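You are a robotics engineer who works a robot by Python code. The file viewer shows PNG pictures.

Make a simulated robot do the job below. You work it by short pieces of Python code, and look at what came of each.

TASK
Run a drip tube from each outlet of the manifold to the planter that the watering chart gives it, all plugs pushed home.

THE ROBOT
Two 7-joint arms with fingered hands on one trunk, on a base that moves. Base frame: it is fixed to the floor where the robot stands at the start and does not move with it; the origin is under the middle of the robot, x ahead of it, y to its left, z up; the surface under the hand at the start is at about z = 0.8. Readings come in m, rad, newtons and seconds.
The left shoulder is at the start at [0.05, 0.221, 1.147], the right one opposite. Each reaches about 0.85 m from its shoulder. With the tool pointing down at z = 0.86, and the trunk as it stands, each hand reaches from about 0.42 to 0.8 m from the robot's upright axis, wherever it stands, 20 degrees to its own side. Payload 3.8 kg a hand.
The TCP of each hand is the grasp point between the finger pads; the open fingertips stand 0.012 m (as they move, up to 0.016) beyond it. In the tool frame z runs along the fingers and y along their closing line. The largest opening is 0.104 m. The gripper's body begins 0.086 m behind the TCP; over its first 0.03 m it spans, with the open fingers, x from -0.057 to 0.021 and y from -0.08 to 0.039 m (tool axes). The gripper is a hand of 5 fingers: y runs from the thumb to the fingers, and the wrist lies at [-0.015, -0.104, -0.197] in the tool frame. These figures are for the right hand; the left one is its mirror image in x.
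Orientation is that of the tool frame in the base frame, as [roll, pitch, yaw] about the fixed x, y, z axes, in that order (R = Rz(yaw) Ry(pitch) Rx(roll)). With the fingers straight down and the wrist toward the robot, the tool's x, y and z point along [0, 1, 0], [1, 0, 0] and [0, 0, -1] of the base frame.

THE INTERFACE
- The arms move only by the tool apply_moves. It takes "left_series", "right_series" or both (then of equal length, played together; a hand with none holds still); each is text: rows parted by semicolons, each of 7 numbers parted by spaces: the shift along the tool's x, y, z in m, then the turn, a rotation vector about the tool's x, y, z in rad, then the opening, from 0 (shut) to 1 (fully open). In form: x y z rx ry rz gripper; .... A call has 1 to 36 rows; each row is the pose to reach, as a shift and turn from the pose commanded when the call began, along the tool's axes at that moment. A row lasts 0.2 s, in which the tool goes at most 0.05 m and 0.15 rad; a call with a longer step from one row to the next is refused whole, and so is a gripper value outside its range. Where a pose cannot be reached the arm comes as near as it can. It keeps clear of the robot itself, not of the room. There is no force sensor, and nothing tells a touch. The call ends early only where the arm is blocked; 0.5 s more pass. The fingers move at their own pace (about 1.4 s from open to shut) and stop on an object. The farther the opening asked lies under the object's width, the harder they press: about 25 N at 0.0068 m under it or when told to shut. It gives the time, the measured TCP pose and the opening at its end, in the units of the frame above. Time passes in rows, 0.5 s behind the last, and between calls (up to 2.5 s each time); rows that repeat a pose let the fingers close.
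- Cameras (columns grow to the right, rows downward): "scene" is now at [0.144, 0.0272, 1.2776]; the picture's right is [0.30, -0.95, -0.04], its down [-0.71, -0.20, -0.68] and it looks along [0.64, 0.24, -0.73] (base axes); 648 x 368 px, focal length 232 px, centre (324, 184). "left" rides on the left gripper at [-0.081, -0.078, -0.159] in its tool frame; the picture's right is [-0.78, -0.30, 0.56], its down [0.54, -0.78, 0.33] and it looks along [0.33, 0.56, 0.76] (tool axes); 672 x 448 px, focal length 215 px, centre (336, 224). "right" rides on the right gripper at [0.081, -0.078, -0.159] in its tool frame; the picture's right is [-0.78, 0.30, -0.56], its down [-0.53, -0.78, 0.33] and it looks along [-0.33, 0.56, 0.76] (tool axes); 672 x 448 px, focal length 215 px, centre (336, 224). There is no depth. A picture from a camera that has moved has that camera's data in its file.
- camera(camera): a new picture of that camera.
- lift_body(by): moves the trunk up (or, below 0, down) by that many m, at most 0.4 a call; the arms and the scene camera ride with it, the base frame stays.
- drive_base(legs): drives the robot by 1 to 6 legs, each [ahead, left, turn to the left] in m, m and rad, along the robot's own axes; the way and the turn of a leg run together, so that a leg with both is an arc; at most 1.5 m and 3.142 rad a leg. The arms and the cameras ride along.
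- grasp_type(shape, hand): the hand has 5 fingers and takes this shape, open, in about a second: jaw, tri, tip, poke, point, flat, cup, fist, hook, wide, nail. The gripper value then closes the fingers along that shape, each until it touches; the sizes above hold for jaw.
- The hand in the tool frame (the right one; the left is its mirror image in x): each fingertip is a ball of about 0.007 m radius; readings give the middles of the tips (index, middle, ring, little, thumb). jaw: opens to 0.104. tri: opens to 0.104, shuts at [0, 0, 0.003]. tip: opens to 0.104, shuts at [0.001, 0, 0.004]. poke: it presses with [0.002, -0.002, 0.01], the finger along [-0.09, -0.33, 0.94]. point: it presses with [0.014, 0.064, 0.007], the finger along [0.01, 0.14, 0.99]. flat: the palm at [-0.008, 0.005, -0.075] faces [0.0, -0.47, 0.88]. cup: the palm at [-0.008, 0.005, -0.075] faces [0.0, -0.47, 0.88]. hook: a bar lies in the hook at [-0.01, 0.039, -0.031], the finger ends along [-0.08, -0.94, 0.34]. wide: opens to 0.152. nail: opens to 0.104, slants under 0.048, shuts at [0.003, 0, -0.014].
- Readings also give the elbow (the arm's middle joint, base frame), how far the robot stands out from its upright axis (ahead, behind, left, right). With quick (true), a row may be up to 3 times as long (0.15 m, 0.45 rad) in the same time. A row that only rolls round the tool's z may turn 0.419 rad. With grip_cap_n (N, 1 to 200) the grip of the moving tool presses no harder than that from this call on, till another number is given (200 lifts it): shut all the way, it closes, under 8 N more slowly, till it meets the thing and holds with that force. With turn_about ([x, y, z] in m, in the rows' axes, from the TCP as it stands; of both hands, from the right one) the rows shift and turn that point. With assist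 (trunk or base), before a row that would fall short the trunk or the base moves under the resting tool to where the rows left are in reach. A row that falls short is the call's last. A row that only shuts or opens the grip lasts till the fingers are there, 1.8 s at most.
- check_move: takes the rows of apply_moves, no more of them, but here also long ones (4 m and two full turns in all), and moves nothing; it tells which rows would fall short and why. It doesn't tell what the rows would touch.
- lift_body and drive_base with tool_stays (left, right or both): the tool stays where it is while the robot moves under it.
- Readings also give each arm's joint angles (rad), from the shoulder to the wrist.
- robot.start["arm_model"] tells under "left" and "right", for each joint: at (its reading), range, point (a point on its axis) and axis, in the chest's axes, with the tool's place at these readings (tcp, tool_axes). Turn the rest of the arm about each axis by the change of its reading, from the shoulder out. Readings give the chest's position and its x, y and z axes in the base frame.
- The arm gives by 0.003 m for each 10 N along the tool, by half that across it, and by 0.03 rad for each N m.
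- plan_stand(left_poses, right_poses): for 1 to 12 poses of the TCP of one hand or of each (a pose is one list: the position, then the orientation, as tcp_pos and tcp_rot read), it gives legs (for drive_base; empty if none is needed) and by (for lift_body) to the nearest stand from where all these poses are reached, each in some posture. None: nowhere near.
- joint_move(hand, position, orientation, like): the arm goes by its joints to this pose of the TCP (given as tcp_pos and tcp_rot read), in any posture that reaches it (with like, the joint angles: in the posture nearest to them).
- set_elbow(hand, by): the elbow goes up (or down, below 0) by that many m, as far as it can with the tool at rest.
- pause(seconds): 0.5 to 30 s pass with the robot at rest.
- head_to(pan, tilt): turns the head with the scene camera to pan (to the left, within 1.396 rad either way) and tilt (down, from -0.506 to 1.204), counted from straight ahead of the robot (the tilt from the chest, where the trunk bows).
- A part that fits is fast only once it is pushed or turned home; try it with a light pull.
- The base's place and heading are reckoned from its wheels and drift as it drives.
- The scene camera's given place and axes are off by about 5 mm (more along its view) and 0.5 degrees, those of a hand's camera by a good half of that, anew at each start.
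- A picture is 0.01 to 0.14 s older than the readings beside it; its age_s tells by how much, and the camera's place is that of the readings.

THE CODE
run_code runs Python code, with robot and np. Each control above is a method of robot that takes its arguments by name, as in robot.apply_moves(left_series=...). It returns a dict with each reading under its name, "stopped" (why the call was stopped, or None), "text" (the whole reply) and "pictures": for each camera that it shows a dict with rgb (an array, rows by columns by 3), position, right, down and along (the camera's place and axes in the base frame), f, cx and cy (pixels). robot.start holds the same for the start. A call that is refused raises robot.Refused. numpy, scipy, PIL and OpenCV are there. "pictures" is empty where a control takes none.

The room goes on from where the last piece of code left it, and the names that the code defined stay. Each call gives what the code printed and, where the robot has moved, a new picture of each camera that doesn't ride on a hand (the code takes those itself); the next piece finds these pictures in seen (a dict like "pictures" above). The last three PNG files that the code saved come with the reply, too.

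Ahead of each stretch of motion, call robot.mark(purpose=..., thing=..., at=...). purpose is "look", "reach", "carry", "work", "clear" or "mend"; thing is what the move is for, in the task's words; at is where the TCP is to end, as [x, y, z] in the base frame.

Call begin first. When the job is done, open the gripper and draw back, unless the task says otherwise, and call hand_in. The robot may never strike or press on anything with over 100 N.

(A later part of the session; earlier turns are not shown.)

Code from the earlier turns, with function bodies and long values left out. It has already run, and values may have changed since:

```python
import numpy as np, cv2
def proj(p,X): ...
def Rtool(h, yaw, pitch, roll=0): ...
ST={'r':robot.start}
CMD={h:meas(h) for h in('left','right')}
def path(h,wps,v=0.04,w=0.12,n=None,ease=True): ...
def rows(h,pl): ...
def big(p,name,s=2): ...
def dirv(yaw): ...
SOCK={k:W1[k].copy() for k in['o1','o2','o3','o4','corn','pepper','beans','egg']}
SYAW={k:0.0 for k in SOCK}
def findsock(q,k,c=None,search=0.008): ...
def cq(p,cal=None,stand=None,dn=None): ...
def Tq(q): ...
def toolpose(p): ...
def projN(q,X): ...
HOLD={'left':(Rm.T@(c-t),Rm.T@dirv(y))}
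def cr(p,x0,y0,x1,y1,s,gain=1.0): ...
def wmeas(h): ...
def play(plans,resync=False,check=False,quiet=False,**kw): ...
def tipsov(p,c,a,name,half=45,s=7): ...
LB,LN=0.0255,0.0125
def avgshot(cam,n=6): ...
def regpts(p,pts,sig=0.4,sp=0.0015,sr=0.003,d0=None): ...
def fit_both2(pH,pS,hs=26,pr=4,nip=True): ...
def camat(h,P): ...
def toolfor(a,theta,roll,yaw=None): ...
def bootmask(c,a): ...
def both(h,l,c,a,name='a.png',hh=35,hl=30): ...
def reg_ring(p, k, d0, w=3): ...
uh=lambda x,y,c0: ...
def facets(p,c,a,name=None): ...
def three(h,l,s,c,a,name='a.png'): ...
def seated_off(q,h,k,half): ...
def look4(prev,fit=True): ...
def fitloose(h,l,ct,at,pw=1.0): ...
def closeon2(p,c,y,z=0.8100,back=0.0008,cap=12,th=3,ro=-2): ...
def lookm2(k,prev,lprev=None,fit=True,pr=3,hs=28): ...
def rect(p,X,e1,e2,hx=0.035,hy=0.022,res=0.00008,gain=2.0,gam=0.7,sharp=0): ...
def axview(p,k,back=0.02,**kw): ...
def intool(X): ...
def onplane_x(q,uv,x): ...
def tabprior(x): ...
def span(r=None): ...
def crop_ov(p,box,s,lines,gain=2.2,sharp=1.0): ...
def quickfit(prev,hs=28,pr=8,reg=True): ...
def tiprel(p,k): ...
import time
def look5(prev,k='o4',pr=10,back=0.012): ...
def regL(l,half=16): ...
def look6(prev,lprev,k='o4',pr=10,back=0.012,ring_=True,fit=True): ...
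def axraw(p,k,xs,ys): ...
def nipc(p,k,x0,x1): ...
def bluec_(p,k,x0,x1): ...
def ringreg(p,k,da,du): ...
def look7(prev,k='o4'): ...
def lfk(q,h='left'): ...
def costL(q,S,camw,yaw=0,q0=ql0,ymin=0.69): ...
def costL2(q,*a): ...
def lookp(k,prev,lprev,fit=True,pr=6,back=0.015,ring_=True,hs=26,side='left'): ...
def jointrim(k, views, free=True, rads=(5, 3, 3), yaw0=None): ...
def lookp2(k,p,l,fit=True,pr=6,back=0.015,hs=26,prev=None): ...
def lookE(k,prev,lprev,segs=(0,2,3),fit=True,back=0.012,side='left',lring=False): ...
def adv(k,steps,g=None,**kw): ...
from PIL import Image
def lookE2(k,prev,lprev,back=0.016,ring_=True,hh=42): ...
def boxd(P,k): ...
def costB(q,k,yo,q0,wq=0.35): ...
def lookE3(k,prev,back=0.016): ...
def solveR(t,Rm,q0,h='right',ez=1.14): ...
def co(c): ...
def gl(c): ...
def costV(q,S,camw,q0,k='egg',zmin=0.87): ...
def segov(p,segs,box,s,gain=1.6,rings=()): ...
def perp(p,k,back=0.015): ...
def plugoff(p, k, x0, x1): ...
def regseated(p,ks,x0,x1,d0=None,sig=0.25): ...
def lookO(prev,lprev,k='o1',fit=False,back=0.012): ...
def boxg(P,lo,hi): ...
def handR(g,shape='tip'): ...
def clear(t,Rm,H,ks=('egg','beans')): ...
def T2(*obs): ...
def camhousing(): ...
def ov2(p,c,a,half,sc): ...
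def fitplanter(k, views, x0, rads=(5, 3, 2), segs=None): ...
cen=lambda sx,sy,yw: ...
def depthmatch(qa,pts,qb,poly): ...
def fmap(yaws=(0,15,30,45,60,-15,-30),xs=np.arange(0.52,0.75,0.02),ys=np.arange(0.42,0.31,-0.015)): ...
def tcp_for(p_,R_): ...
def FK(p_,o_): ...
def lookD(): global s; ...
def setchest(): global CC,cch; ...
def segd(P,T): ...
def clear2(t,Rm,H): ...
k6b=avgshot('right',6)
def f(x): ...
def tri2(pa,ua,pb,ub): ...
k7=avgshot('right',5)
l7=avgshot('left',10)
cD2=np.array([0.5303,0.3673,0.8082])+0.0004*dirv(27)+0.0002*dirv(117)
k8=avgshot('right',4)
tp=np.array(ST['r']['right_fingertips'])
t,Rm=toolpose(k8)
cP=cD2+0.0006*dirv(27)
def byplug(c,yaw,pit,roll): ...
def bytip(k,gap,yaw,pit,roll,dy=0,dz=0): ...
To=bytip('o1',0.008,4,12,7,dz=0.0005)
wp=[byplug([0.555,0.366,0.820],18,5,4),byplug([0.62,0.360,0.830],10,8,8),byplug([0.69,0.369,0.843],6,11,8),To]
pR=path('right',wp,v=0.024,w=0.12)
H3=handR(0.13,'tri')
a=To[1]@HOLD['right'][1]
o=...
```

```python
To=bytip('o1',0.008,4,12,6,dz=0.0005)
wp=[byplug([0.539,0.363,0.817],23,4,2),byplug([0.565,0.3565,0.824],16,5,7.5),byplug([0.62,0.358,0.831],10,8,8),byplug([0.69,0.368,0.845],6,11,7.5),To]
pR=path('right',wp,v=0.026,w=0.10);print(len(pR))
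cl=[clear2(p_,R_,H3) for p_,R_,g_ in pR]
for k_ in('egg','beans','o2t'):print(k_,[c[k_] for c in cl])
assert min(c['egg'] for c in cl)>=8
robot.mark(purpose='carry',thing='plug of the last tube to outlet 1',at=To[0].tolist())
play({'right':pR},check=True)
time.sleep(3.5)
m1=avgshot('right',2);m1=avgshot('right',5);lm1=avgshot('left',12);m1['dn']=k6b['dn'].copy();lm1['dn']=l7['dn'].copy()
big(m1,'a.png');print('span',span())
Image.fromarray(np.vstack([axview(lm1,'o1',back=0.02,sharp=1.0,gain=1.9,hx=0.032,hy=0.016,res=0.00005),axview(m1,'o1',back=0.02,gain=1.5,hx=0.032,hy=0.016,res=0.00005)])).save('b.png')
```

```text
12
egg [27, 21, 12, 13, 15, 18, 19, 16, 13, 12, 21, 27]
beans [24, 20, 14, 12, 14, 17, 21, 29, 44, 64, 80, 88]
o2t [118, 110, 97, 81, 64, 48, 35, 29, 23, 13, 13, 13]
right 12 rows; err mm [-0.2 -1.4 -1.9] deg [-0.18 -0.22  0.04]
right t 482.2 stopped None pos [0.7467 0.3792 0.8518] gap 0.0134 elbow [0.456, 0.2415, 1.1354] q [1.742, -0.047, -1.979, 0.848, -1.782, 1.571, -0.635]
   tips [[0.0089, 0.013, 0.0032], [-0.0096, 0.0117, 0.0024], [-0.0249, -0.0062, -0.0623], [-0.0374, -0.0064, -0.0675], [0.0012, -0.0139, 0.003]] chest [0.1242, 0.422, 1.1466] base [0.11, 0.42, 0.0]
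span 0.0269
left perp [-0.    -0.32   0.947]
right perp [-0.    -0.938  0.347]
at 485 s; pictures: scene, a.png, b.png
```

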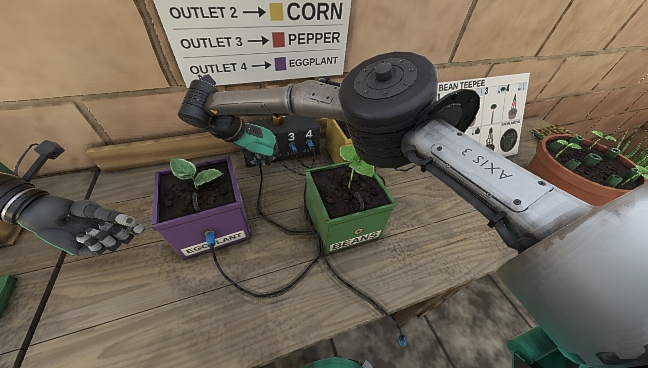

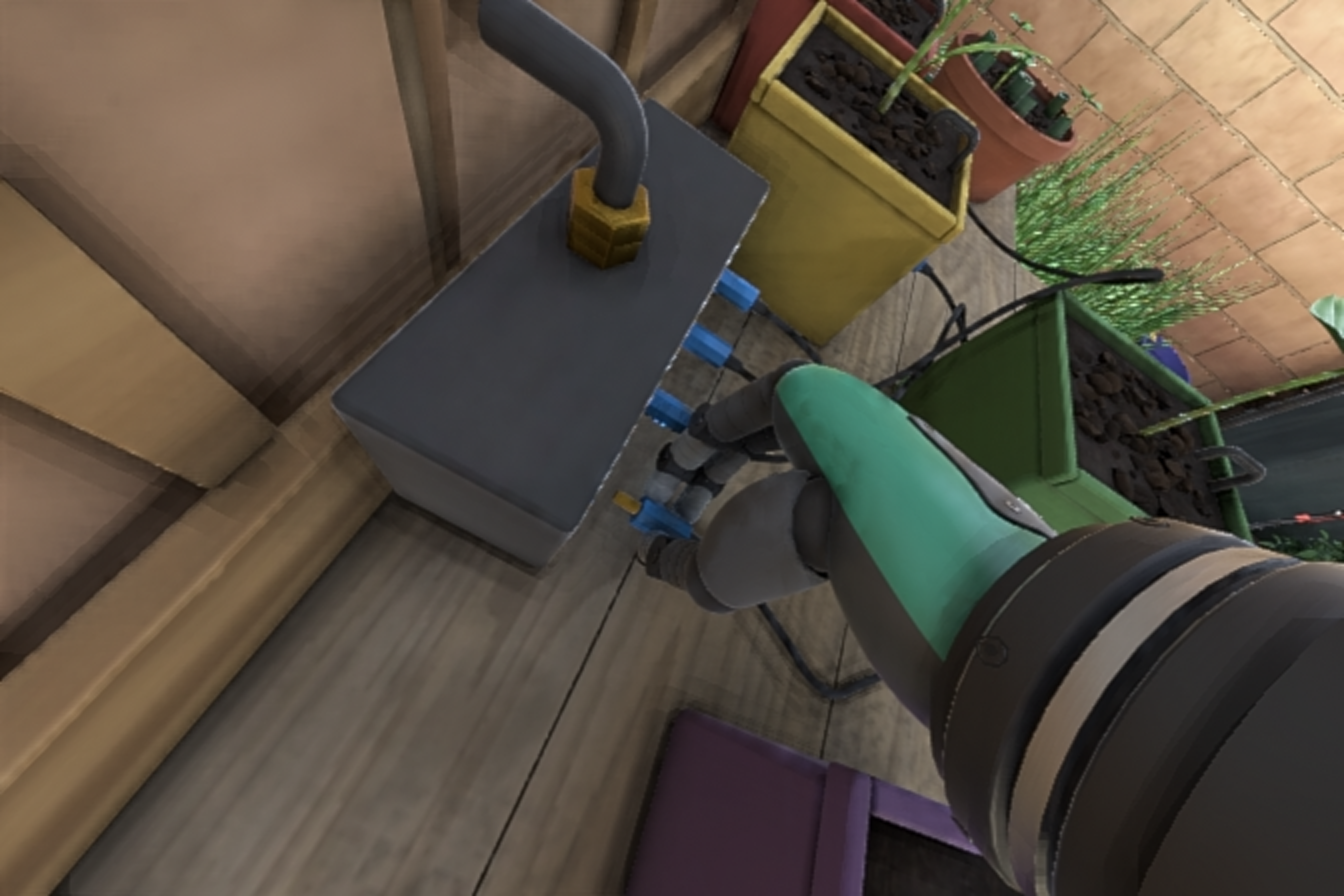

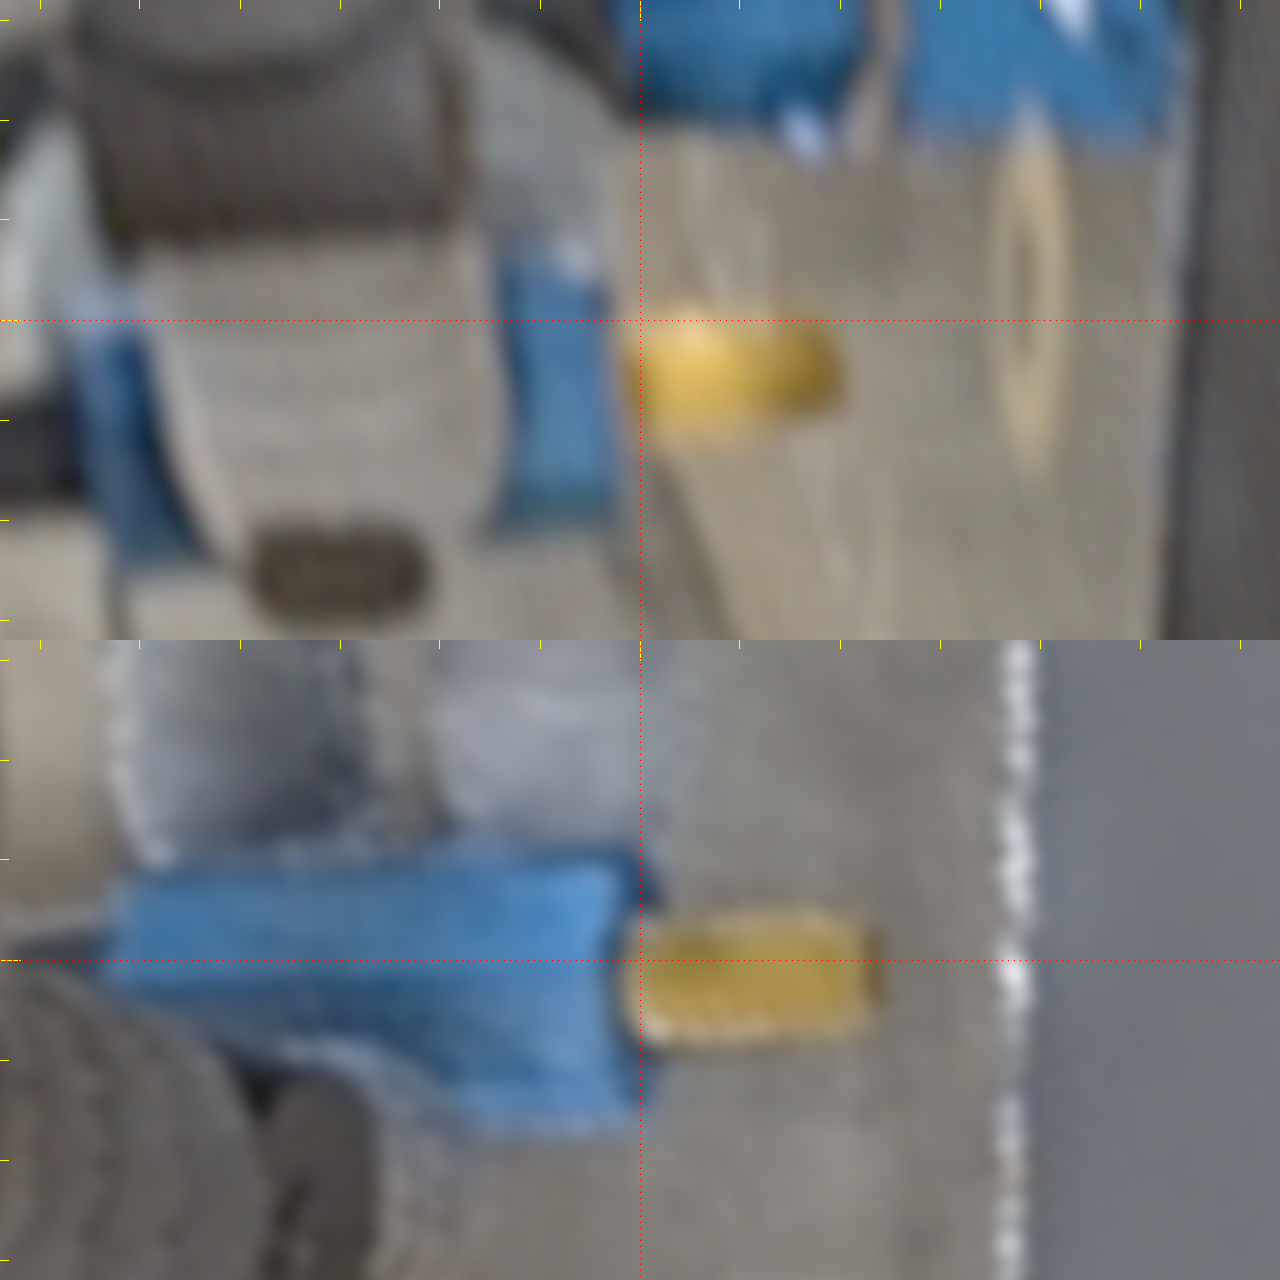

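```python
o=findsock(cq(lm1),'o1',search=0.006);print(o[0],o[1],(o[3]-SOCK['o1'])*1000)
Image.fromarray(segov(lm1,[],(560,40,650,120),12,rings=('o1',))).save('a.png')
for k_ in('o2','o3','o4'):print(k_,plugoff(m1,k_,-24,-17),plugoff(m1,k_,-14,-8))
Image.fromarray(segov(m1,[(SOCK[k_],SOCK[k_]-dirv(0)*0.026) for k_ in('o1','o2','o3','o4')],(280,120,400,290),7)).save('c.png')
```

```text
[603.63558189  68.53589148] 0.7694599032402039 [ 0.   -3.   -0.25]
o2 (np.float64(0.7499999999999583), np.float64(12.899999999999954)) (np.float64(1.0999999999999561), np.float64(13.999999999999948))
o3 (np.float64(0.6499999999999595), np.float64(14.49999999999995)) (np.float64(0.6999999999999575), np.float64(14.799999999999946))
o4 (np.float64(0.6999999999999575), np.float64(15.599999999999943)) (np.float64(0.9999999999999574), np.float64(15.199999999999946))
at 485 s; pictures: a.png, c.png
```

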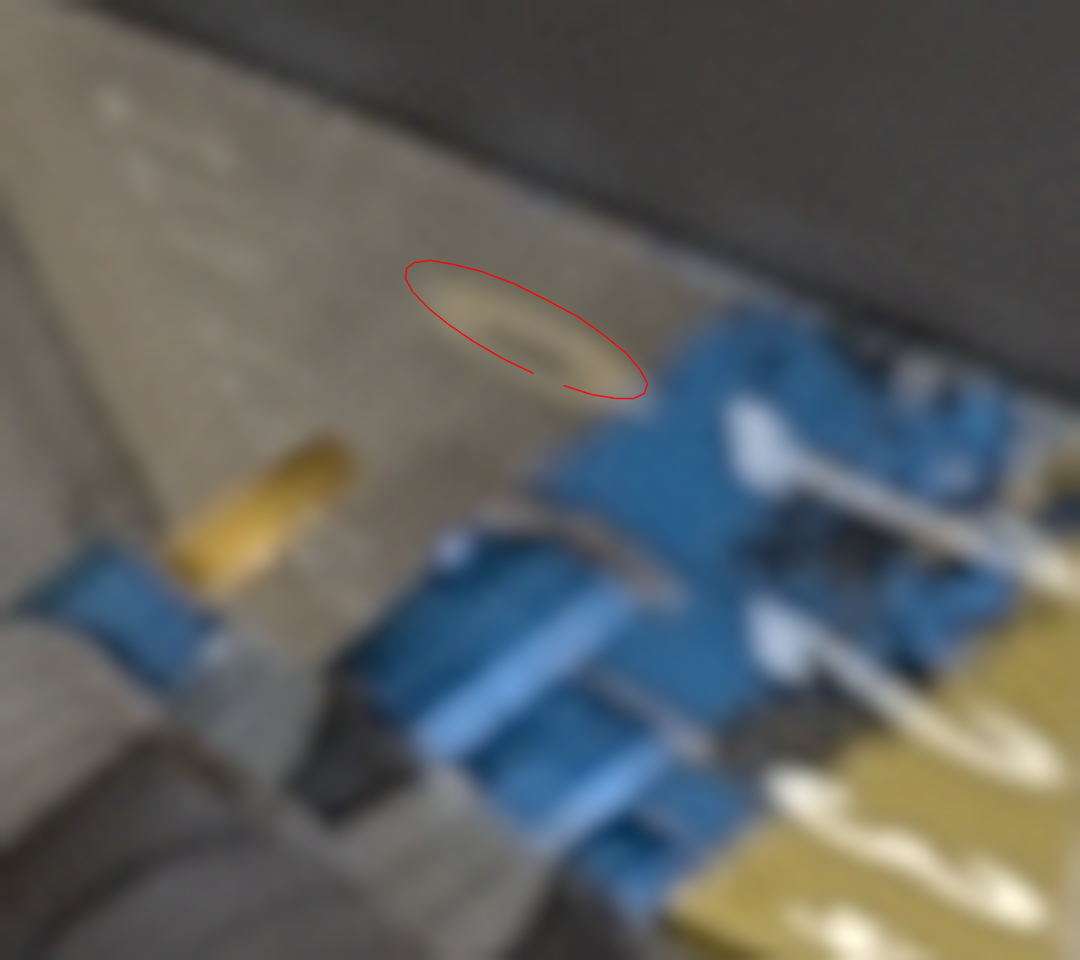

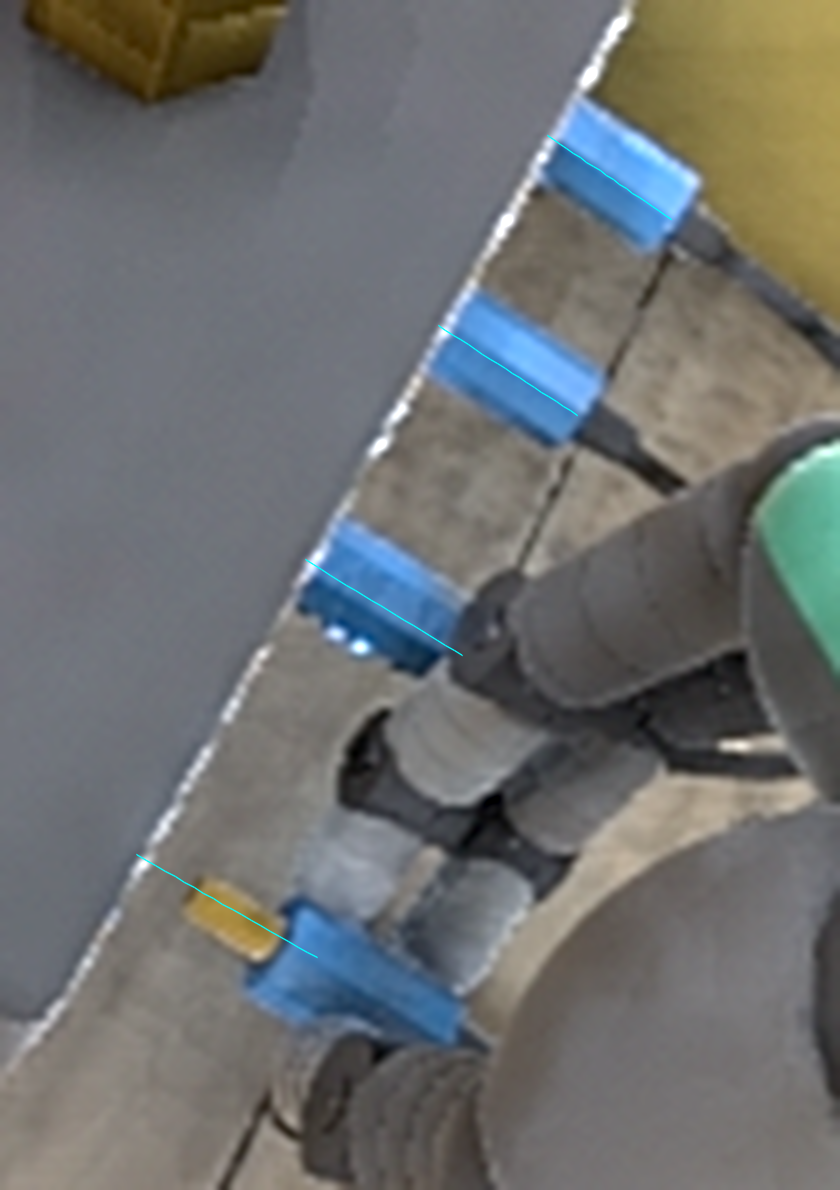

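```python
regseated(m1,('o2','o3','o4'),-16,-8,d0=k6b['dn'])
def regring(p,k,dn0,back=0.0):
    # centre of the ring in a grazing view: by its yellow against the grey face
    p['dn']=dn0.copy();a=dirv(SYAW[k]);e=perp(p,k,0.0);U,V=np.meshgrid(np.arange(-6,6.01,0.1),np.arange(-14,14.01,0.1));Pp=SOCK[k]+U[...,None]*1e-3*a+V[...,None]*1e-3*e
    uv=projN(cq(p),Pp.reshape(-1,3)).reshape(U.shape+(2,))-0.5;im=cv2.remap(p['rgb'].astype('f4'),uv[...,0].astype('f4'),uv[...,1].astype('f4'),cv2.INTER_CUBIC);return U,V,im
U,V,im=regring(lm1,'o1',l7['dn'])
Image.fromarray(np.clip(cv2.resize(im[::-1],None,fx=3,fy=3)*2,0,255).astype('u1')).save('c.png')
regpts(lm1,[(SOCK['o1'],np.array([603.9,69.2]))],sig=0.2,d0=l7['dn'].copy())
fit_both2(m1,lm1,hs=34,pr=6)
print('fit',tiprel(m1,'o1').round(1),'tcp',toolpose(m1)[0].round(4),wmeas('right')[0].round(4),CMD['right'][0].round(4))
Image.fromarray(np.vstack([axview(lm1,'o1',back=0.012,sharp=1.0,gain=1.9,hx=0.032,hy=0.016,res=0.00005),axview(m1,'o1',back=0.012,gain=1.5,hx=0.032,hy=0.016,res=0.00005)])).save('b.png')
t,Rm=toolpose(m1);both(m1,lm1,t+Rm@HOLD['right'][0],Rm@HOLD['right'][1],name='a.png',hh=30,hl=40)
```

```text
o2 1.1 14.0
o3 0.65 14.9
o4 1.0 15.4
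dn [-0.3  1.   0.2 -1.2  0.7 -0.2] [-0.08  0.15  0.12 -0.2  -0.07  0.1 ]
dn [ 0.2  0.2 -0.1 -0.1  0.3  0.3] [-0.01 -0.02]
hold [-0.0005 -0.0015  0.0027] [0.98  0.117 0.158] cost 166.9
fit [-9.1 -0.  -3.8 -3.1  2.3] tcp [0.7434 0.3759 0.8528] [0.7426 0.3741 0.8518] [0.7428 0.3755 0.8537]
left perp [-0.    -0.318  0.948]
right perp [-0.    -0.936  0.351]
in tool [-0.0005 -0.0015  0.0027] [0.98  0.117 0.158]
at 485 s; pictures: c.png, b.png, a.png
```

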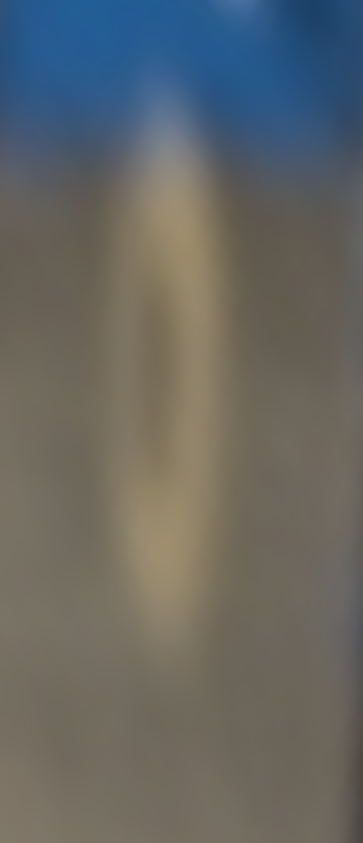

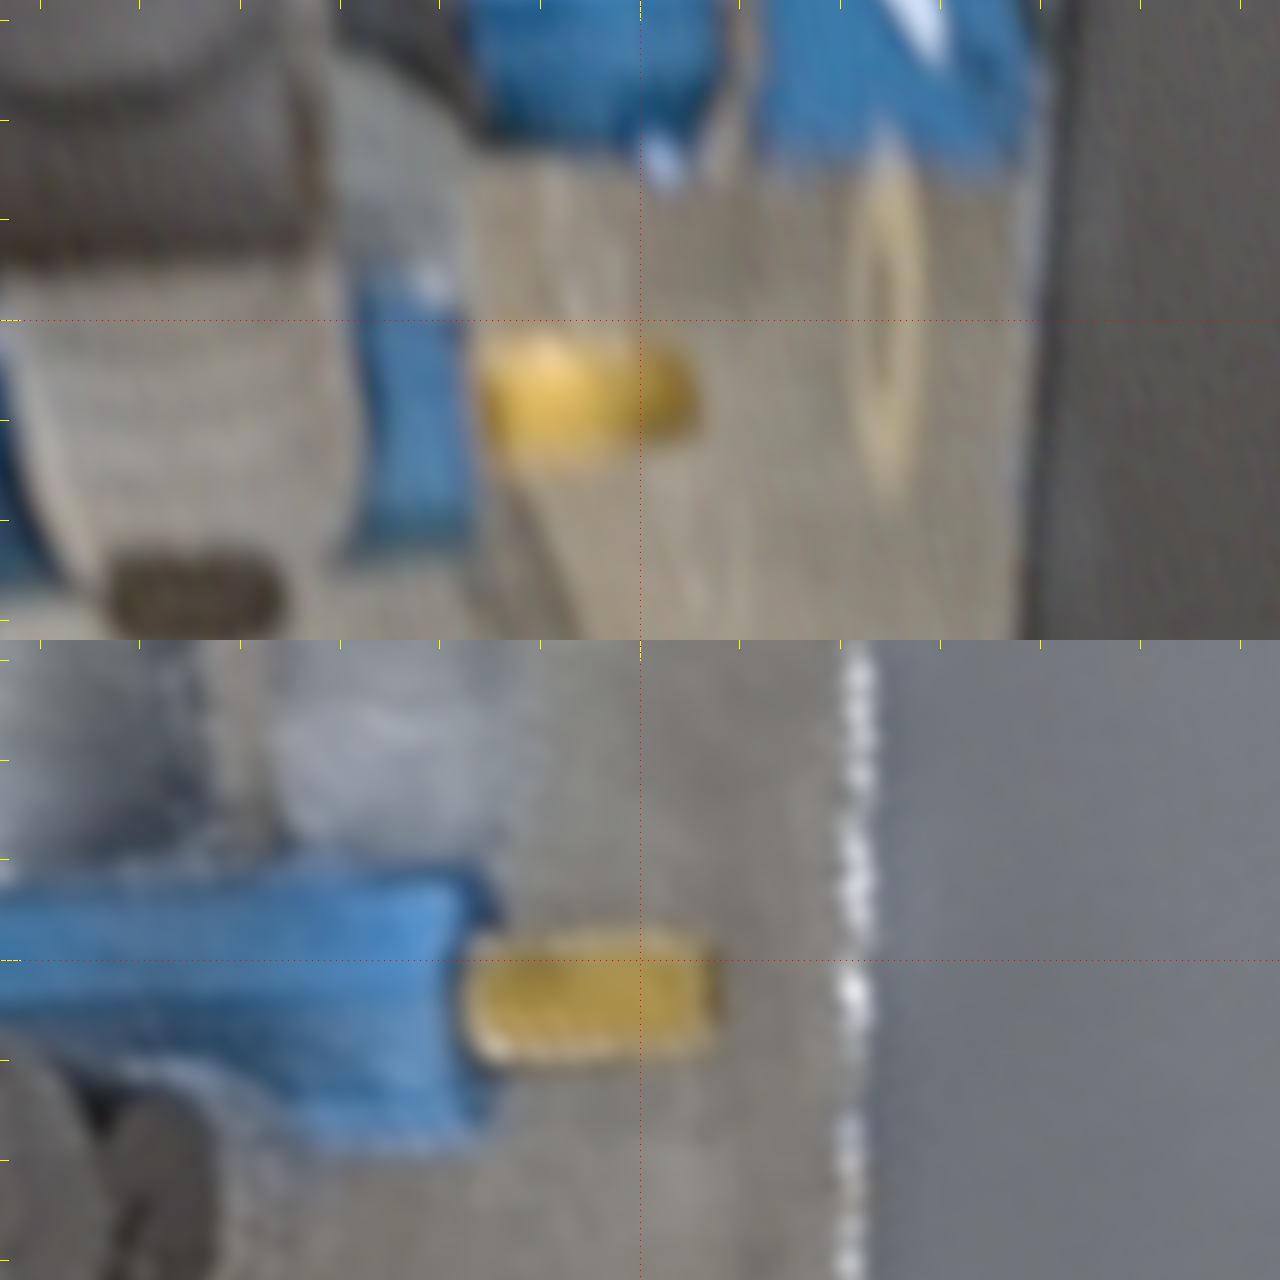

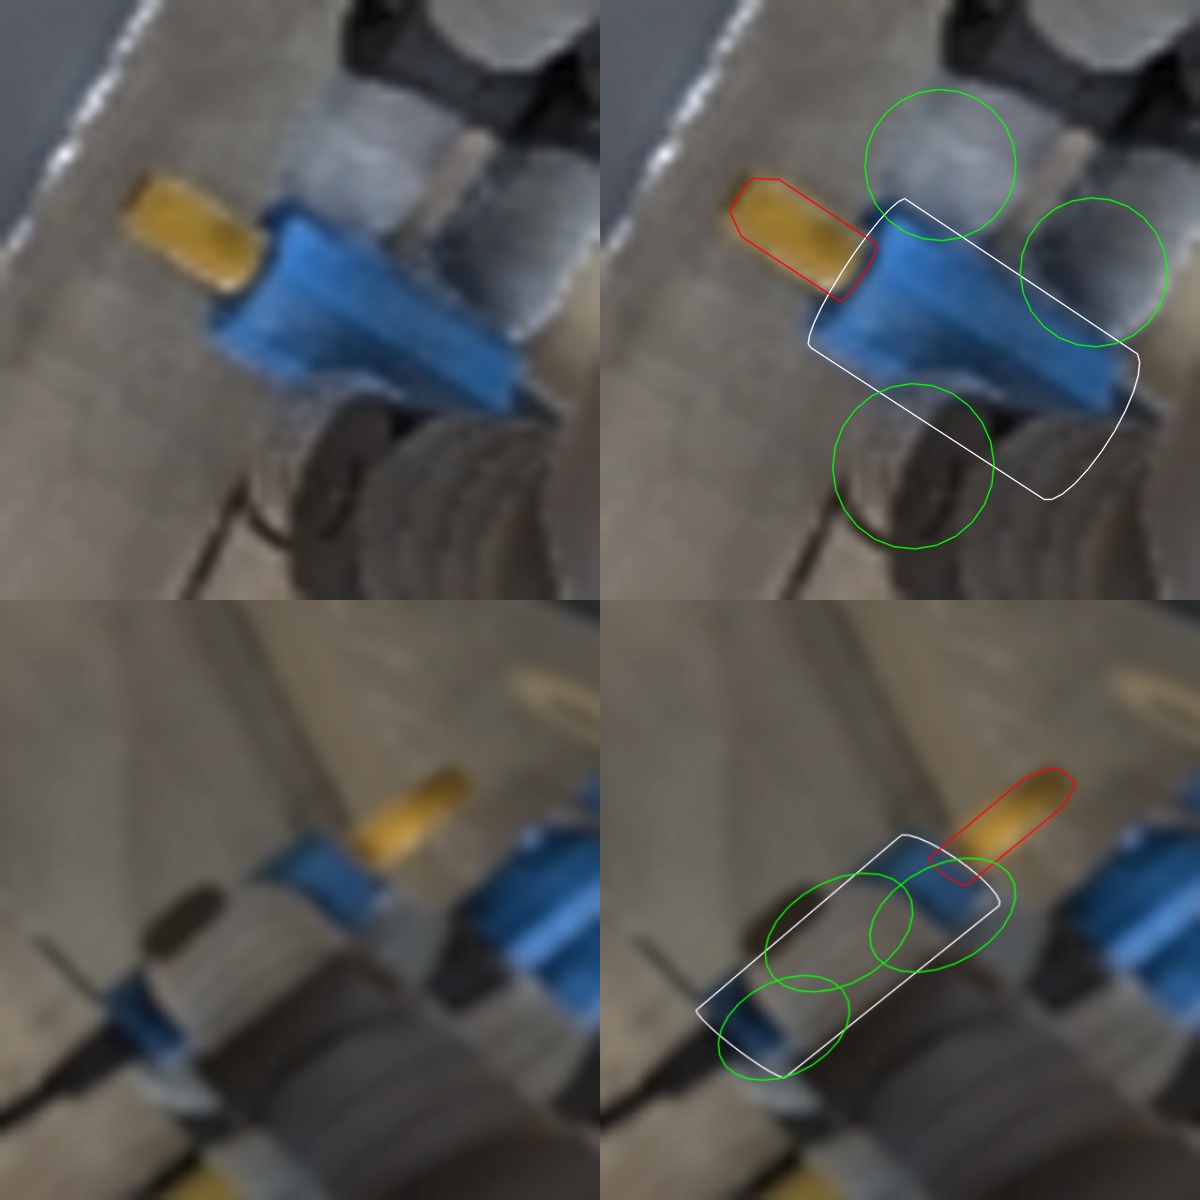

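```python
robot.mark(purpose='work',thing='plug into outlet 1',at=(CMD['right'][0]+[0.021,0,0.004]).tolist())
adv('o1',[(3,0.2,3.0),(6.5,0.2,4.0)])
time.sleep(3.5)
def lookO(prev,lprev,k='o1',fit=False,back=0.012,ring=None):
    p=avgshot('right',2);p=avgshot('right',5);l=avgshot('left',12);l['dn']=lprev['dn'].copy();regseated(p,('o2','o3','o4'),-16,-8,d0=prev['dn'])
    # keep the left picture's registration on the manifold's digits
    A=lprev['rgb'][60:125,615:668].astype('f4').mean(2);B=l['rgb'][60:125,615:668].astype('f4').mean(2);W=np.eye(2,3,dtype='f4')
    cc,W=cv2.findTransformECC(A,B,W,cv2.MOTION_TRANSLATION);sh=W[:,2];print('left shift',sh.round(2),round(cc,3))
    regpts(l,[(SOCK[k],proj(cq(lprev),SOCK[k])+sh)],sig=0.1,d0=lprev['dn'].copy())
    if fit:fit_both2(p,l,hs=34,pr=6)
    print('fit',tiprel(p,k).round(1),'span',round(span(),4),'tcp',toolpose(p)[0].round(4))
    Image.fromarray(np.hstack([cr(x,290,228,360,288,10,1.7) for x in (prev,p)])).save('c.png')
    Image.fromarray(np.vstack([axview(l,k,back=back,sharp=1.0,gain=1.8,hx=0.032,hy=0.016,res=0.00005),axview(p,k,back=back,gain=1.5,hx=0.032,hy=0.016,res=0.00005)])).save('b.png');return p,l
m2,lm2=lookO(m1,lm1)
```

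```text
right 2 rows; err mm [ 0.7 -3.2 -1.9] deg [-0.19 -0.11 -0.01]
right t 485.7 stopped None pos [0.7541 0.3776 0.8558] gap 0.0126 elbow [0.4524, 0.2471, 1.1293] q [1.712, -0.061, -1.927, 0.791, -1.836, 1.588, -0.674]
   tips [[0.0089, 0.013, 0.0032], [-0.0096, 0.0117, 0.0024], [-0.0249, -0.0062, -0.0623], [-0.0374, -0.0064, -0.0675], [-0.0003, -0.0129, 0.0031]] chest [0.1236, 0.4221, 1.147] base [0.11, 0.4201, 0.0]
o2 0.15 13.7
o3 -0.5 14.4
o4 -0.2 15.6
dn [-0.3  1.  -0.4 -1.1  0.8 -0.2] [-0.13  0.19  0.16 -0.25 -0.02  0.04]
left shift [ 0.7  -0.15] 0.936
dn [ 0.1  0.1  0.  -0.1  0.   0.2] [-0. -0.]
fit [-1.3 -0.3 -0.8 -3.1  2.3] span 0.0259 tcp [0.7512 0.3756 0.8558]
left perp [-0.    -0.317  0.948]
right perp [-0.    -0.939  0.343]
at 486 s; pictures: scene, c.png, b.png
```

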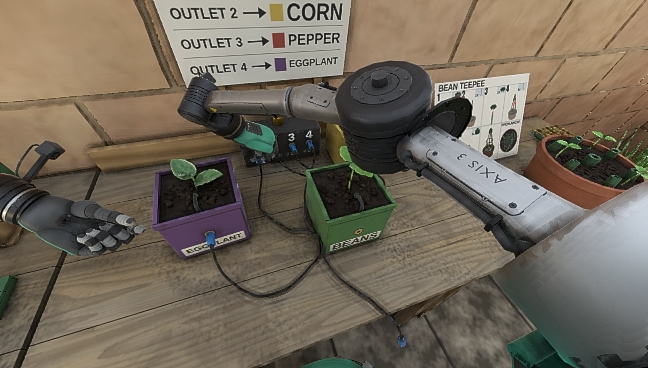

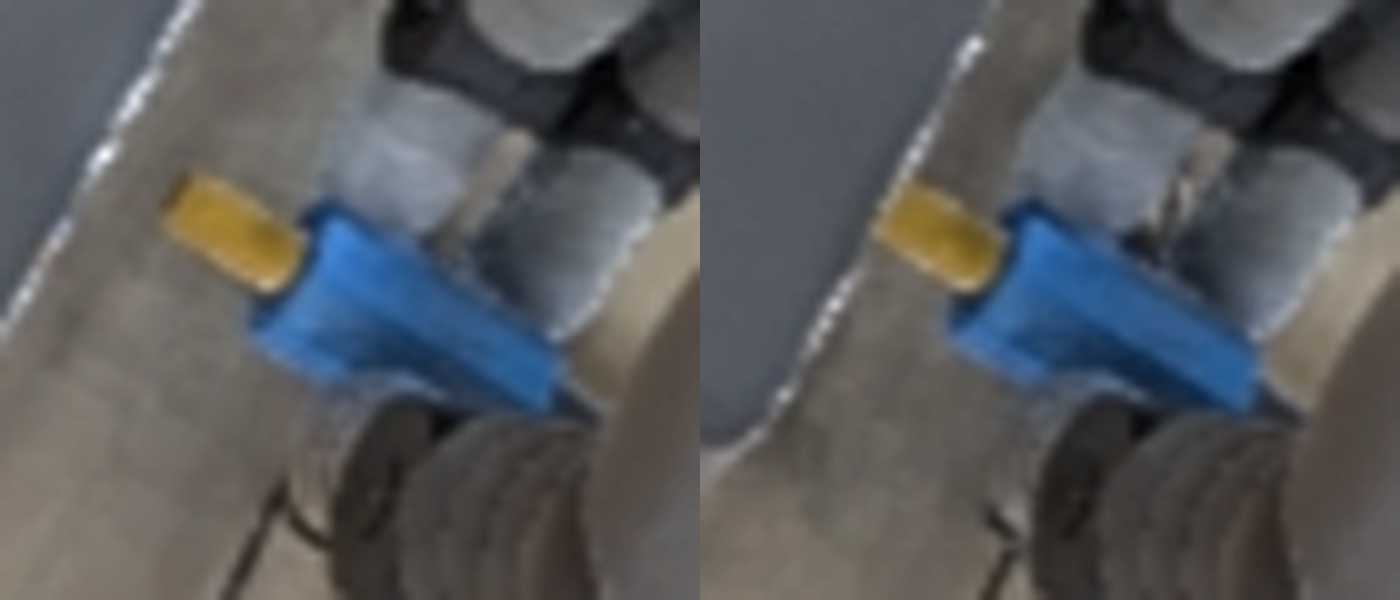

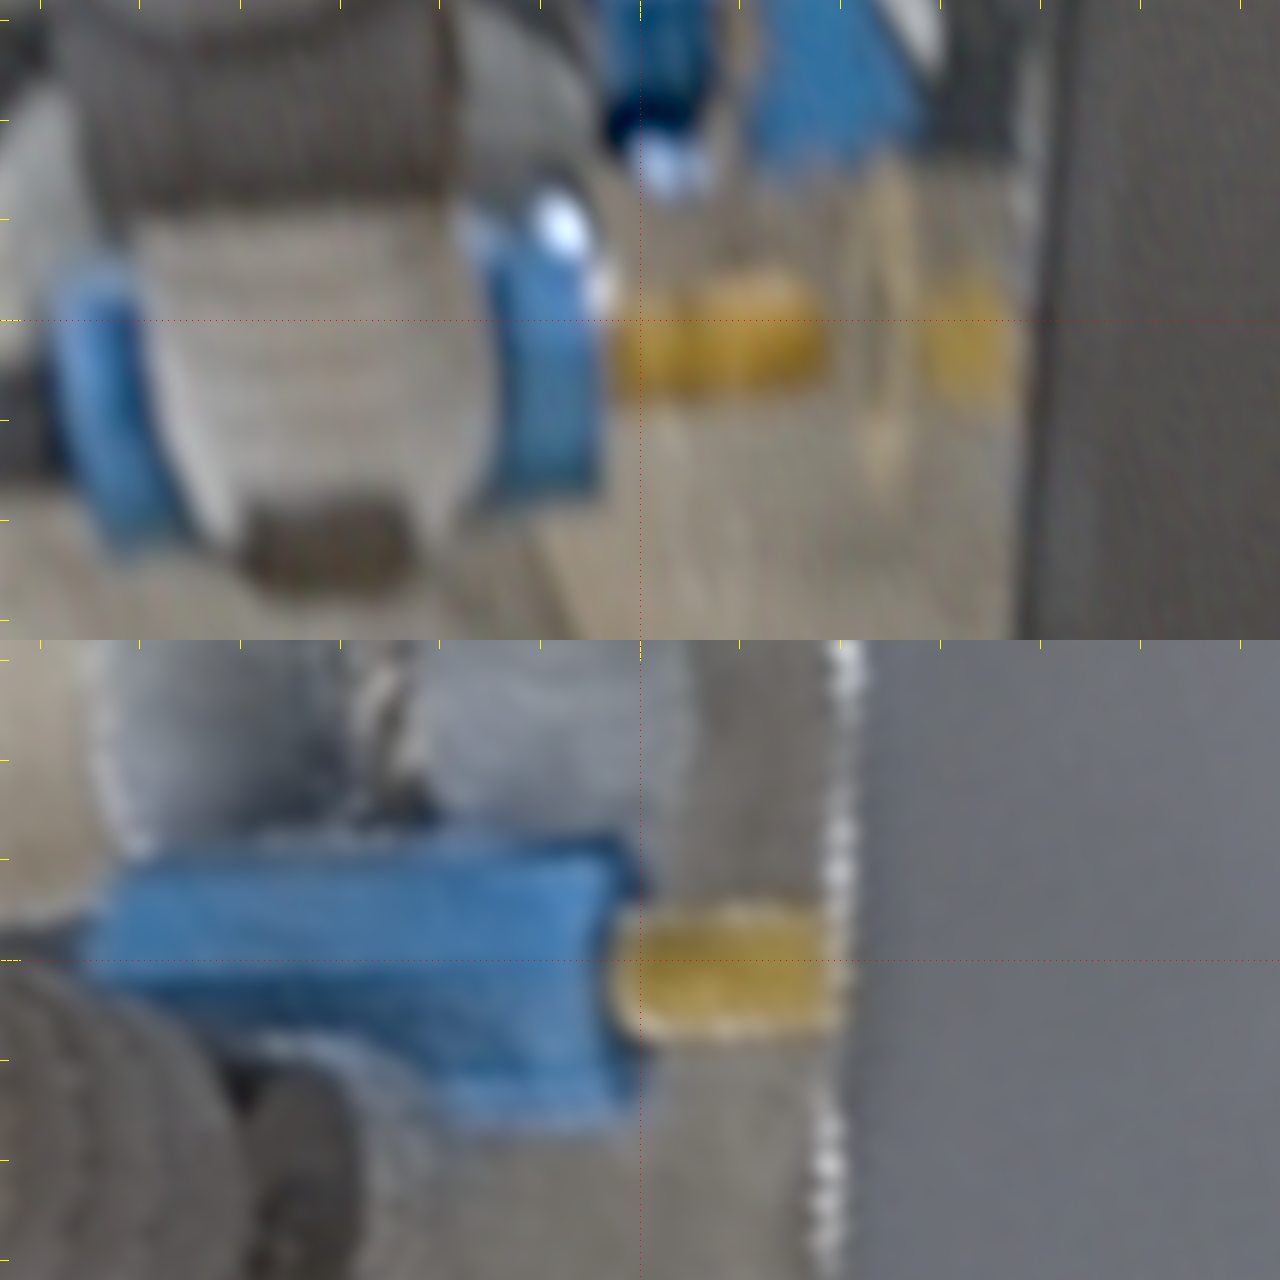

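```python
adv('o1',[(4,0,0.8),(8,-0.1,1.7)])
time.sleep(3.5)
m3,lm3=lookO(m2,lm2)
```

```text
right 2 rows; err mm [-1.2 -2.4 -1.9] deg [-0.19 -0.11  0.04]
right t 486.5 stopped None pos [0.7602 0.3783 0.8575] gap 0.0125 elbow [0.4504, 0.2552, 1.1185] q [1.653, -0.084, -1.824, 0.705, -1.948, 1.611, -0.731]
   tips [[0.0088, 0.012, 0.0026], [-0.0096, 0.0117, 0.0024], [-0.0249, -0.0062, -0.0623], [-0.0374, -0.0064, -0.0675], [-0.0011, -0.0139, 0.0029]] chest [0.1229, 0.4217, 1.1496] base [0.1099, 0.4201, 0.0]
o2 0.55 11.7
o3 -1.5 15.0
o4 -1.1 15.4
dn [ 0.4 -0.1 -0.4 -0.9  0.9 -0.2] [ 0.11 -0.17 -0.06  0.11]
left shift [ 2.87 -2.15] 0.67
dn [-0.4  0.5  0.9 -1.  -1.2  0.3] [-0.  0.]
fit [ 4.8 -0.5  0.3 -3.   2.2] span 0.0259 tcp [0.7573 0.3754 0.8569]
left perp [-0.    -0.316  0.949]
right perp [-0.    -0.94   0.341]
at 487 s; pictures: scene, c.png, b.png
```

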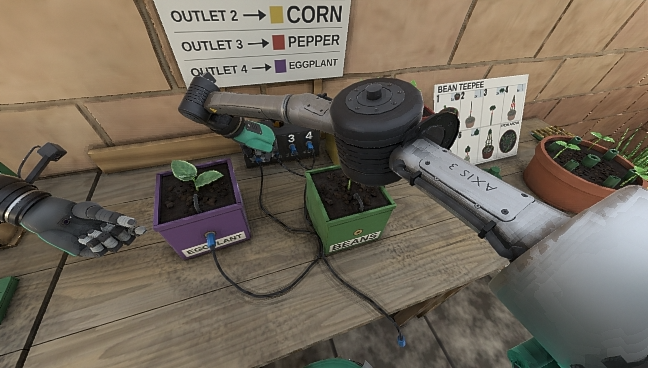

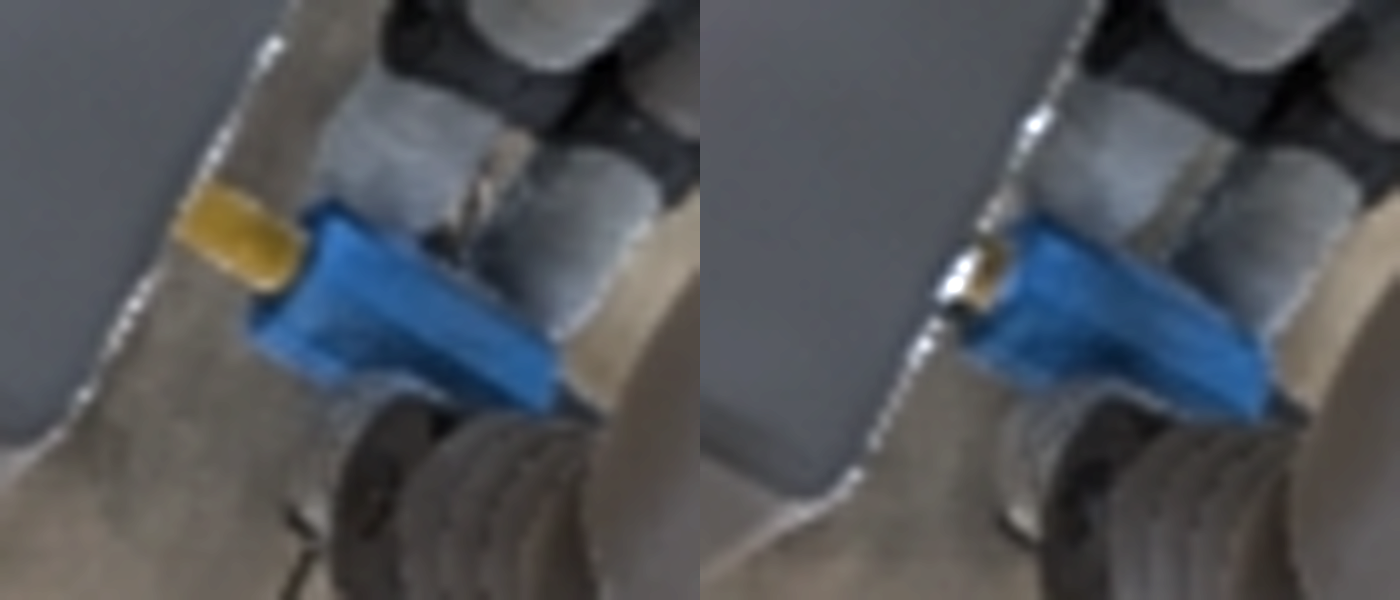

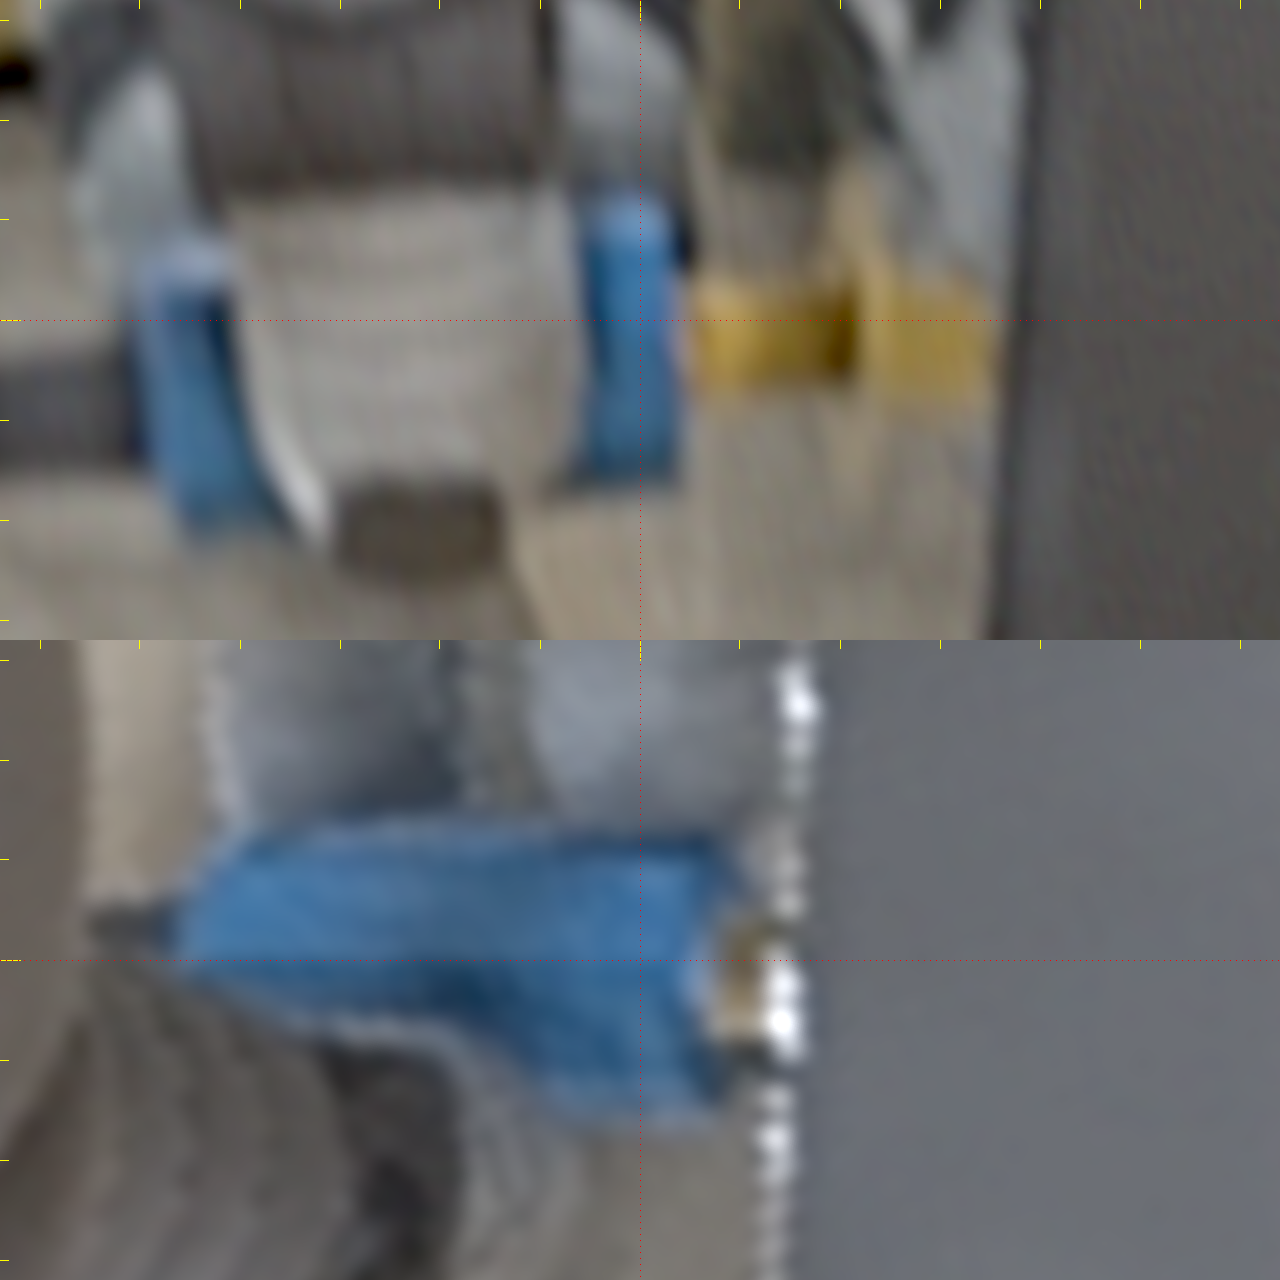

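```python
adv('o1',[(1.5,0.6,1.5),(4,0.8,2.0)],check=True)
time.sleep(3.5)
def lookO(prev,lprev,k='o1',back=0.012):
    p=avgshot('right',2);p=avgshot('right',5);l=avgshot('left',12);l['dn']=lprev['dn'].copy();regseated(p,('o3','o4'),-20,-10,d0=prev['dn'])
    A=lprev['rgb'][5:75,540:585].astype('f4').mean(2);B=l['rgb'][5:75,540:585].astype('f4').mean(2);W=np.eye(2,3,dtype='f4')
    cc,W=cv2.findTransformECC(A,B,W,cv2.MOTION_TRANSLATION);sh=W[:,2];print('left shift',sh.round(2),round(cc,3))
    print('span',round(span(),4),'tcp',toolpose(p)[0].round(4))
    Image.fromarray(np.hstack([cr(x,290,228,360,288,10,1.7) for x in (prev,p)])).save('c.png')
    Image.fromarray(np.vstack([axview(l,k,back=back,sharp=1.0,gain=1.8,hx=0.032,hy=0.016,res=0.00005),axview(p,k,back=back,gain=1.5,hx=0.032,hy=0.016,res=0.00005)])).save('b.png');return p,l
m4,lm4=lookO(m3,lm2)
```

```text
right 2 rows; err mm [-0.8 -2.1 -1.6] deg [-0.19 -0.11  0.04]
right t 487.4 stopped None pos [0.7646 0.3794 0.8598] gap 0.0126 elbow [0.4499, 0.2613, 1.1164] q [1.646, -0.105, -1.785, 0.656, -1.983, 1.62, -0.763]
   tips [[0.0084, 0.0126, 0.0045], [-0.0088, 0.0115, 0.0033], [-0.0249, -0.0062, -0.0623], [-0.0374, -0.0064, -0.0675], [0.0001, -0.0121, 0.0015]] chest [0.1249, 0.4222, 1.147] base [0.11, 0.42, 0.0]
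o3 0.9 14.4
o4 1.0 15.0
dn [-0.1  0.6 -0.1 -1.1  0.8 -0.2] [ 0.01  0.   -0.04  0.05]
left shift [-0.9 -0.5] 0.996
span 0.0247 tcp [0.7625 0.3756 0.859 ]
left perp [-0.    -0.317  0.948]
right perp [-0.    -0.941  0.338]
at 488 s; pictures: scene, c.png, b.png
```

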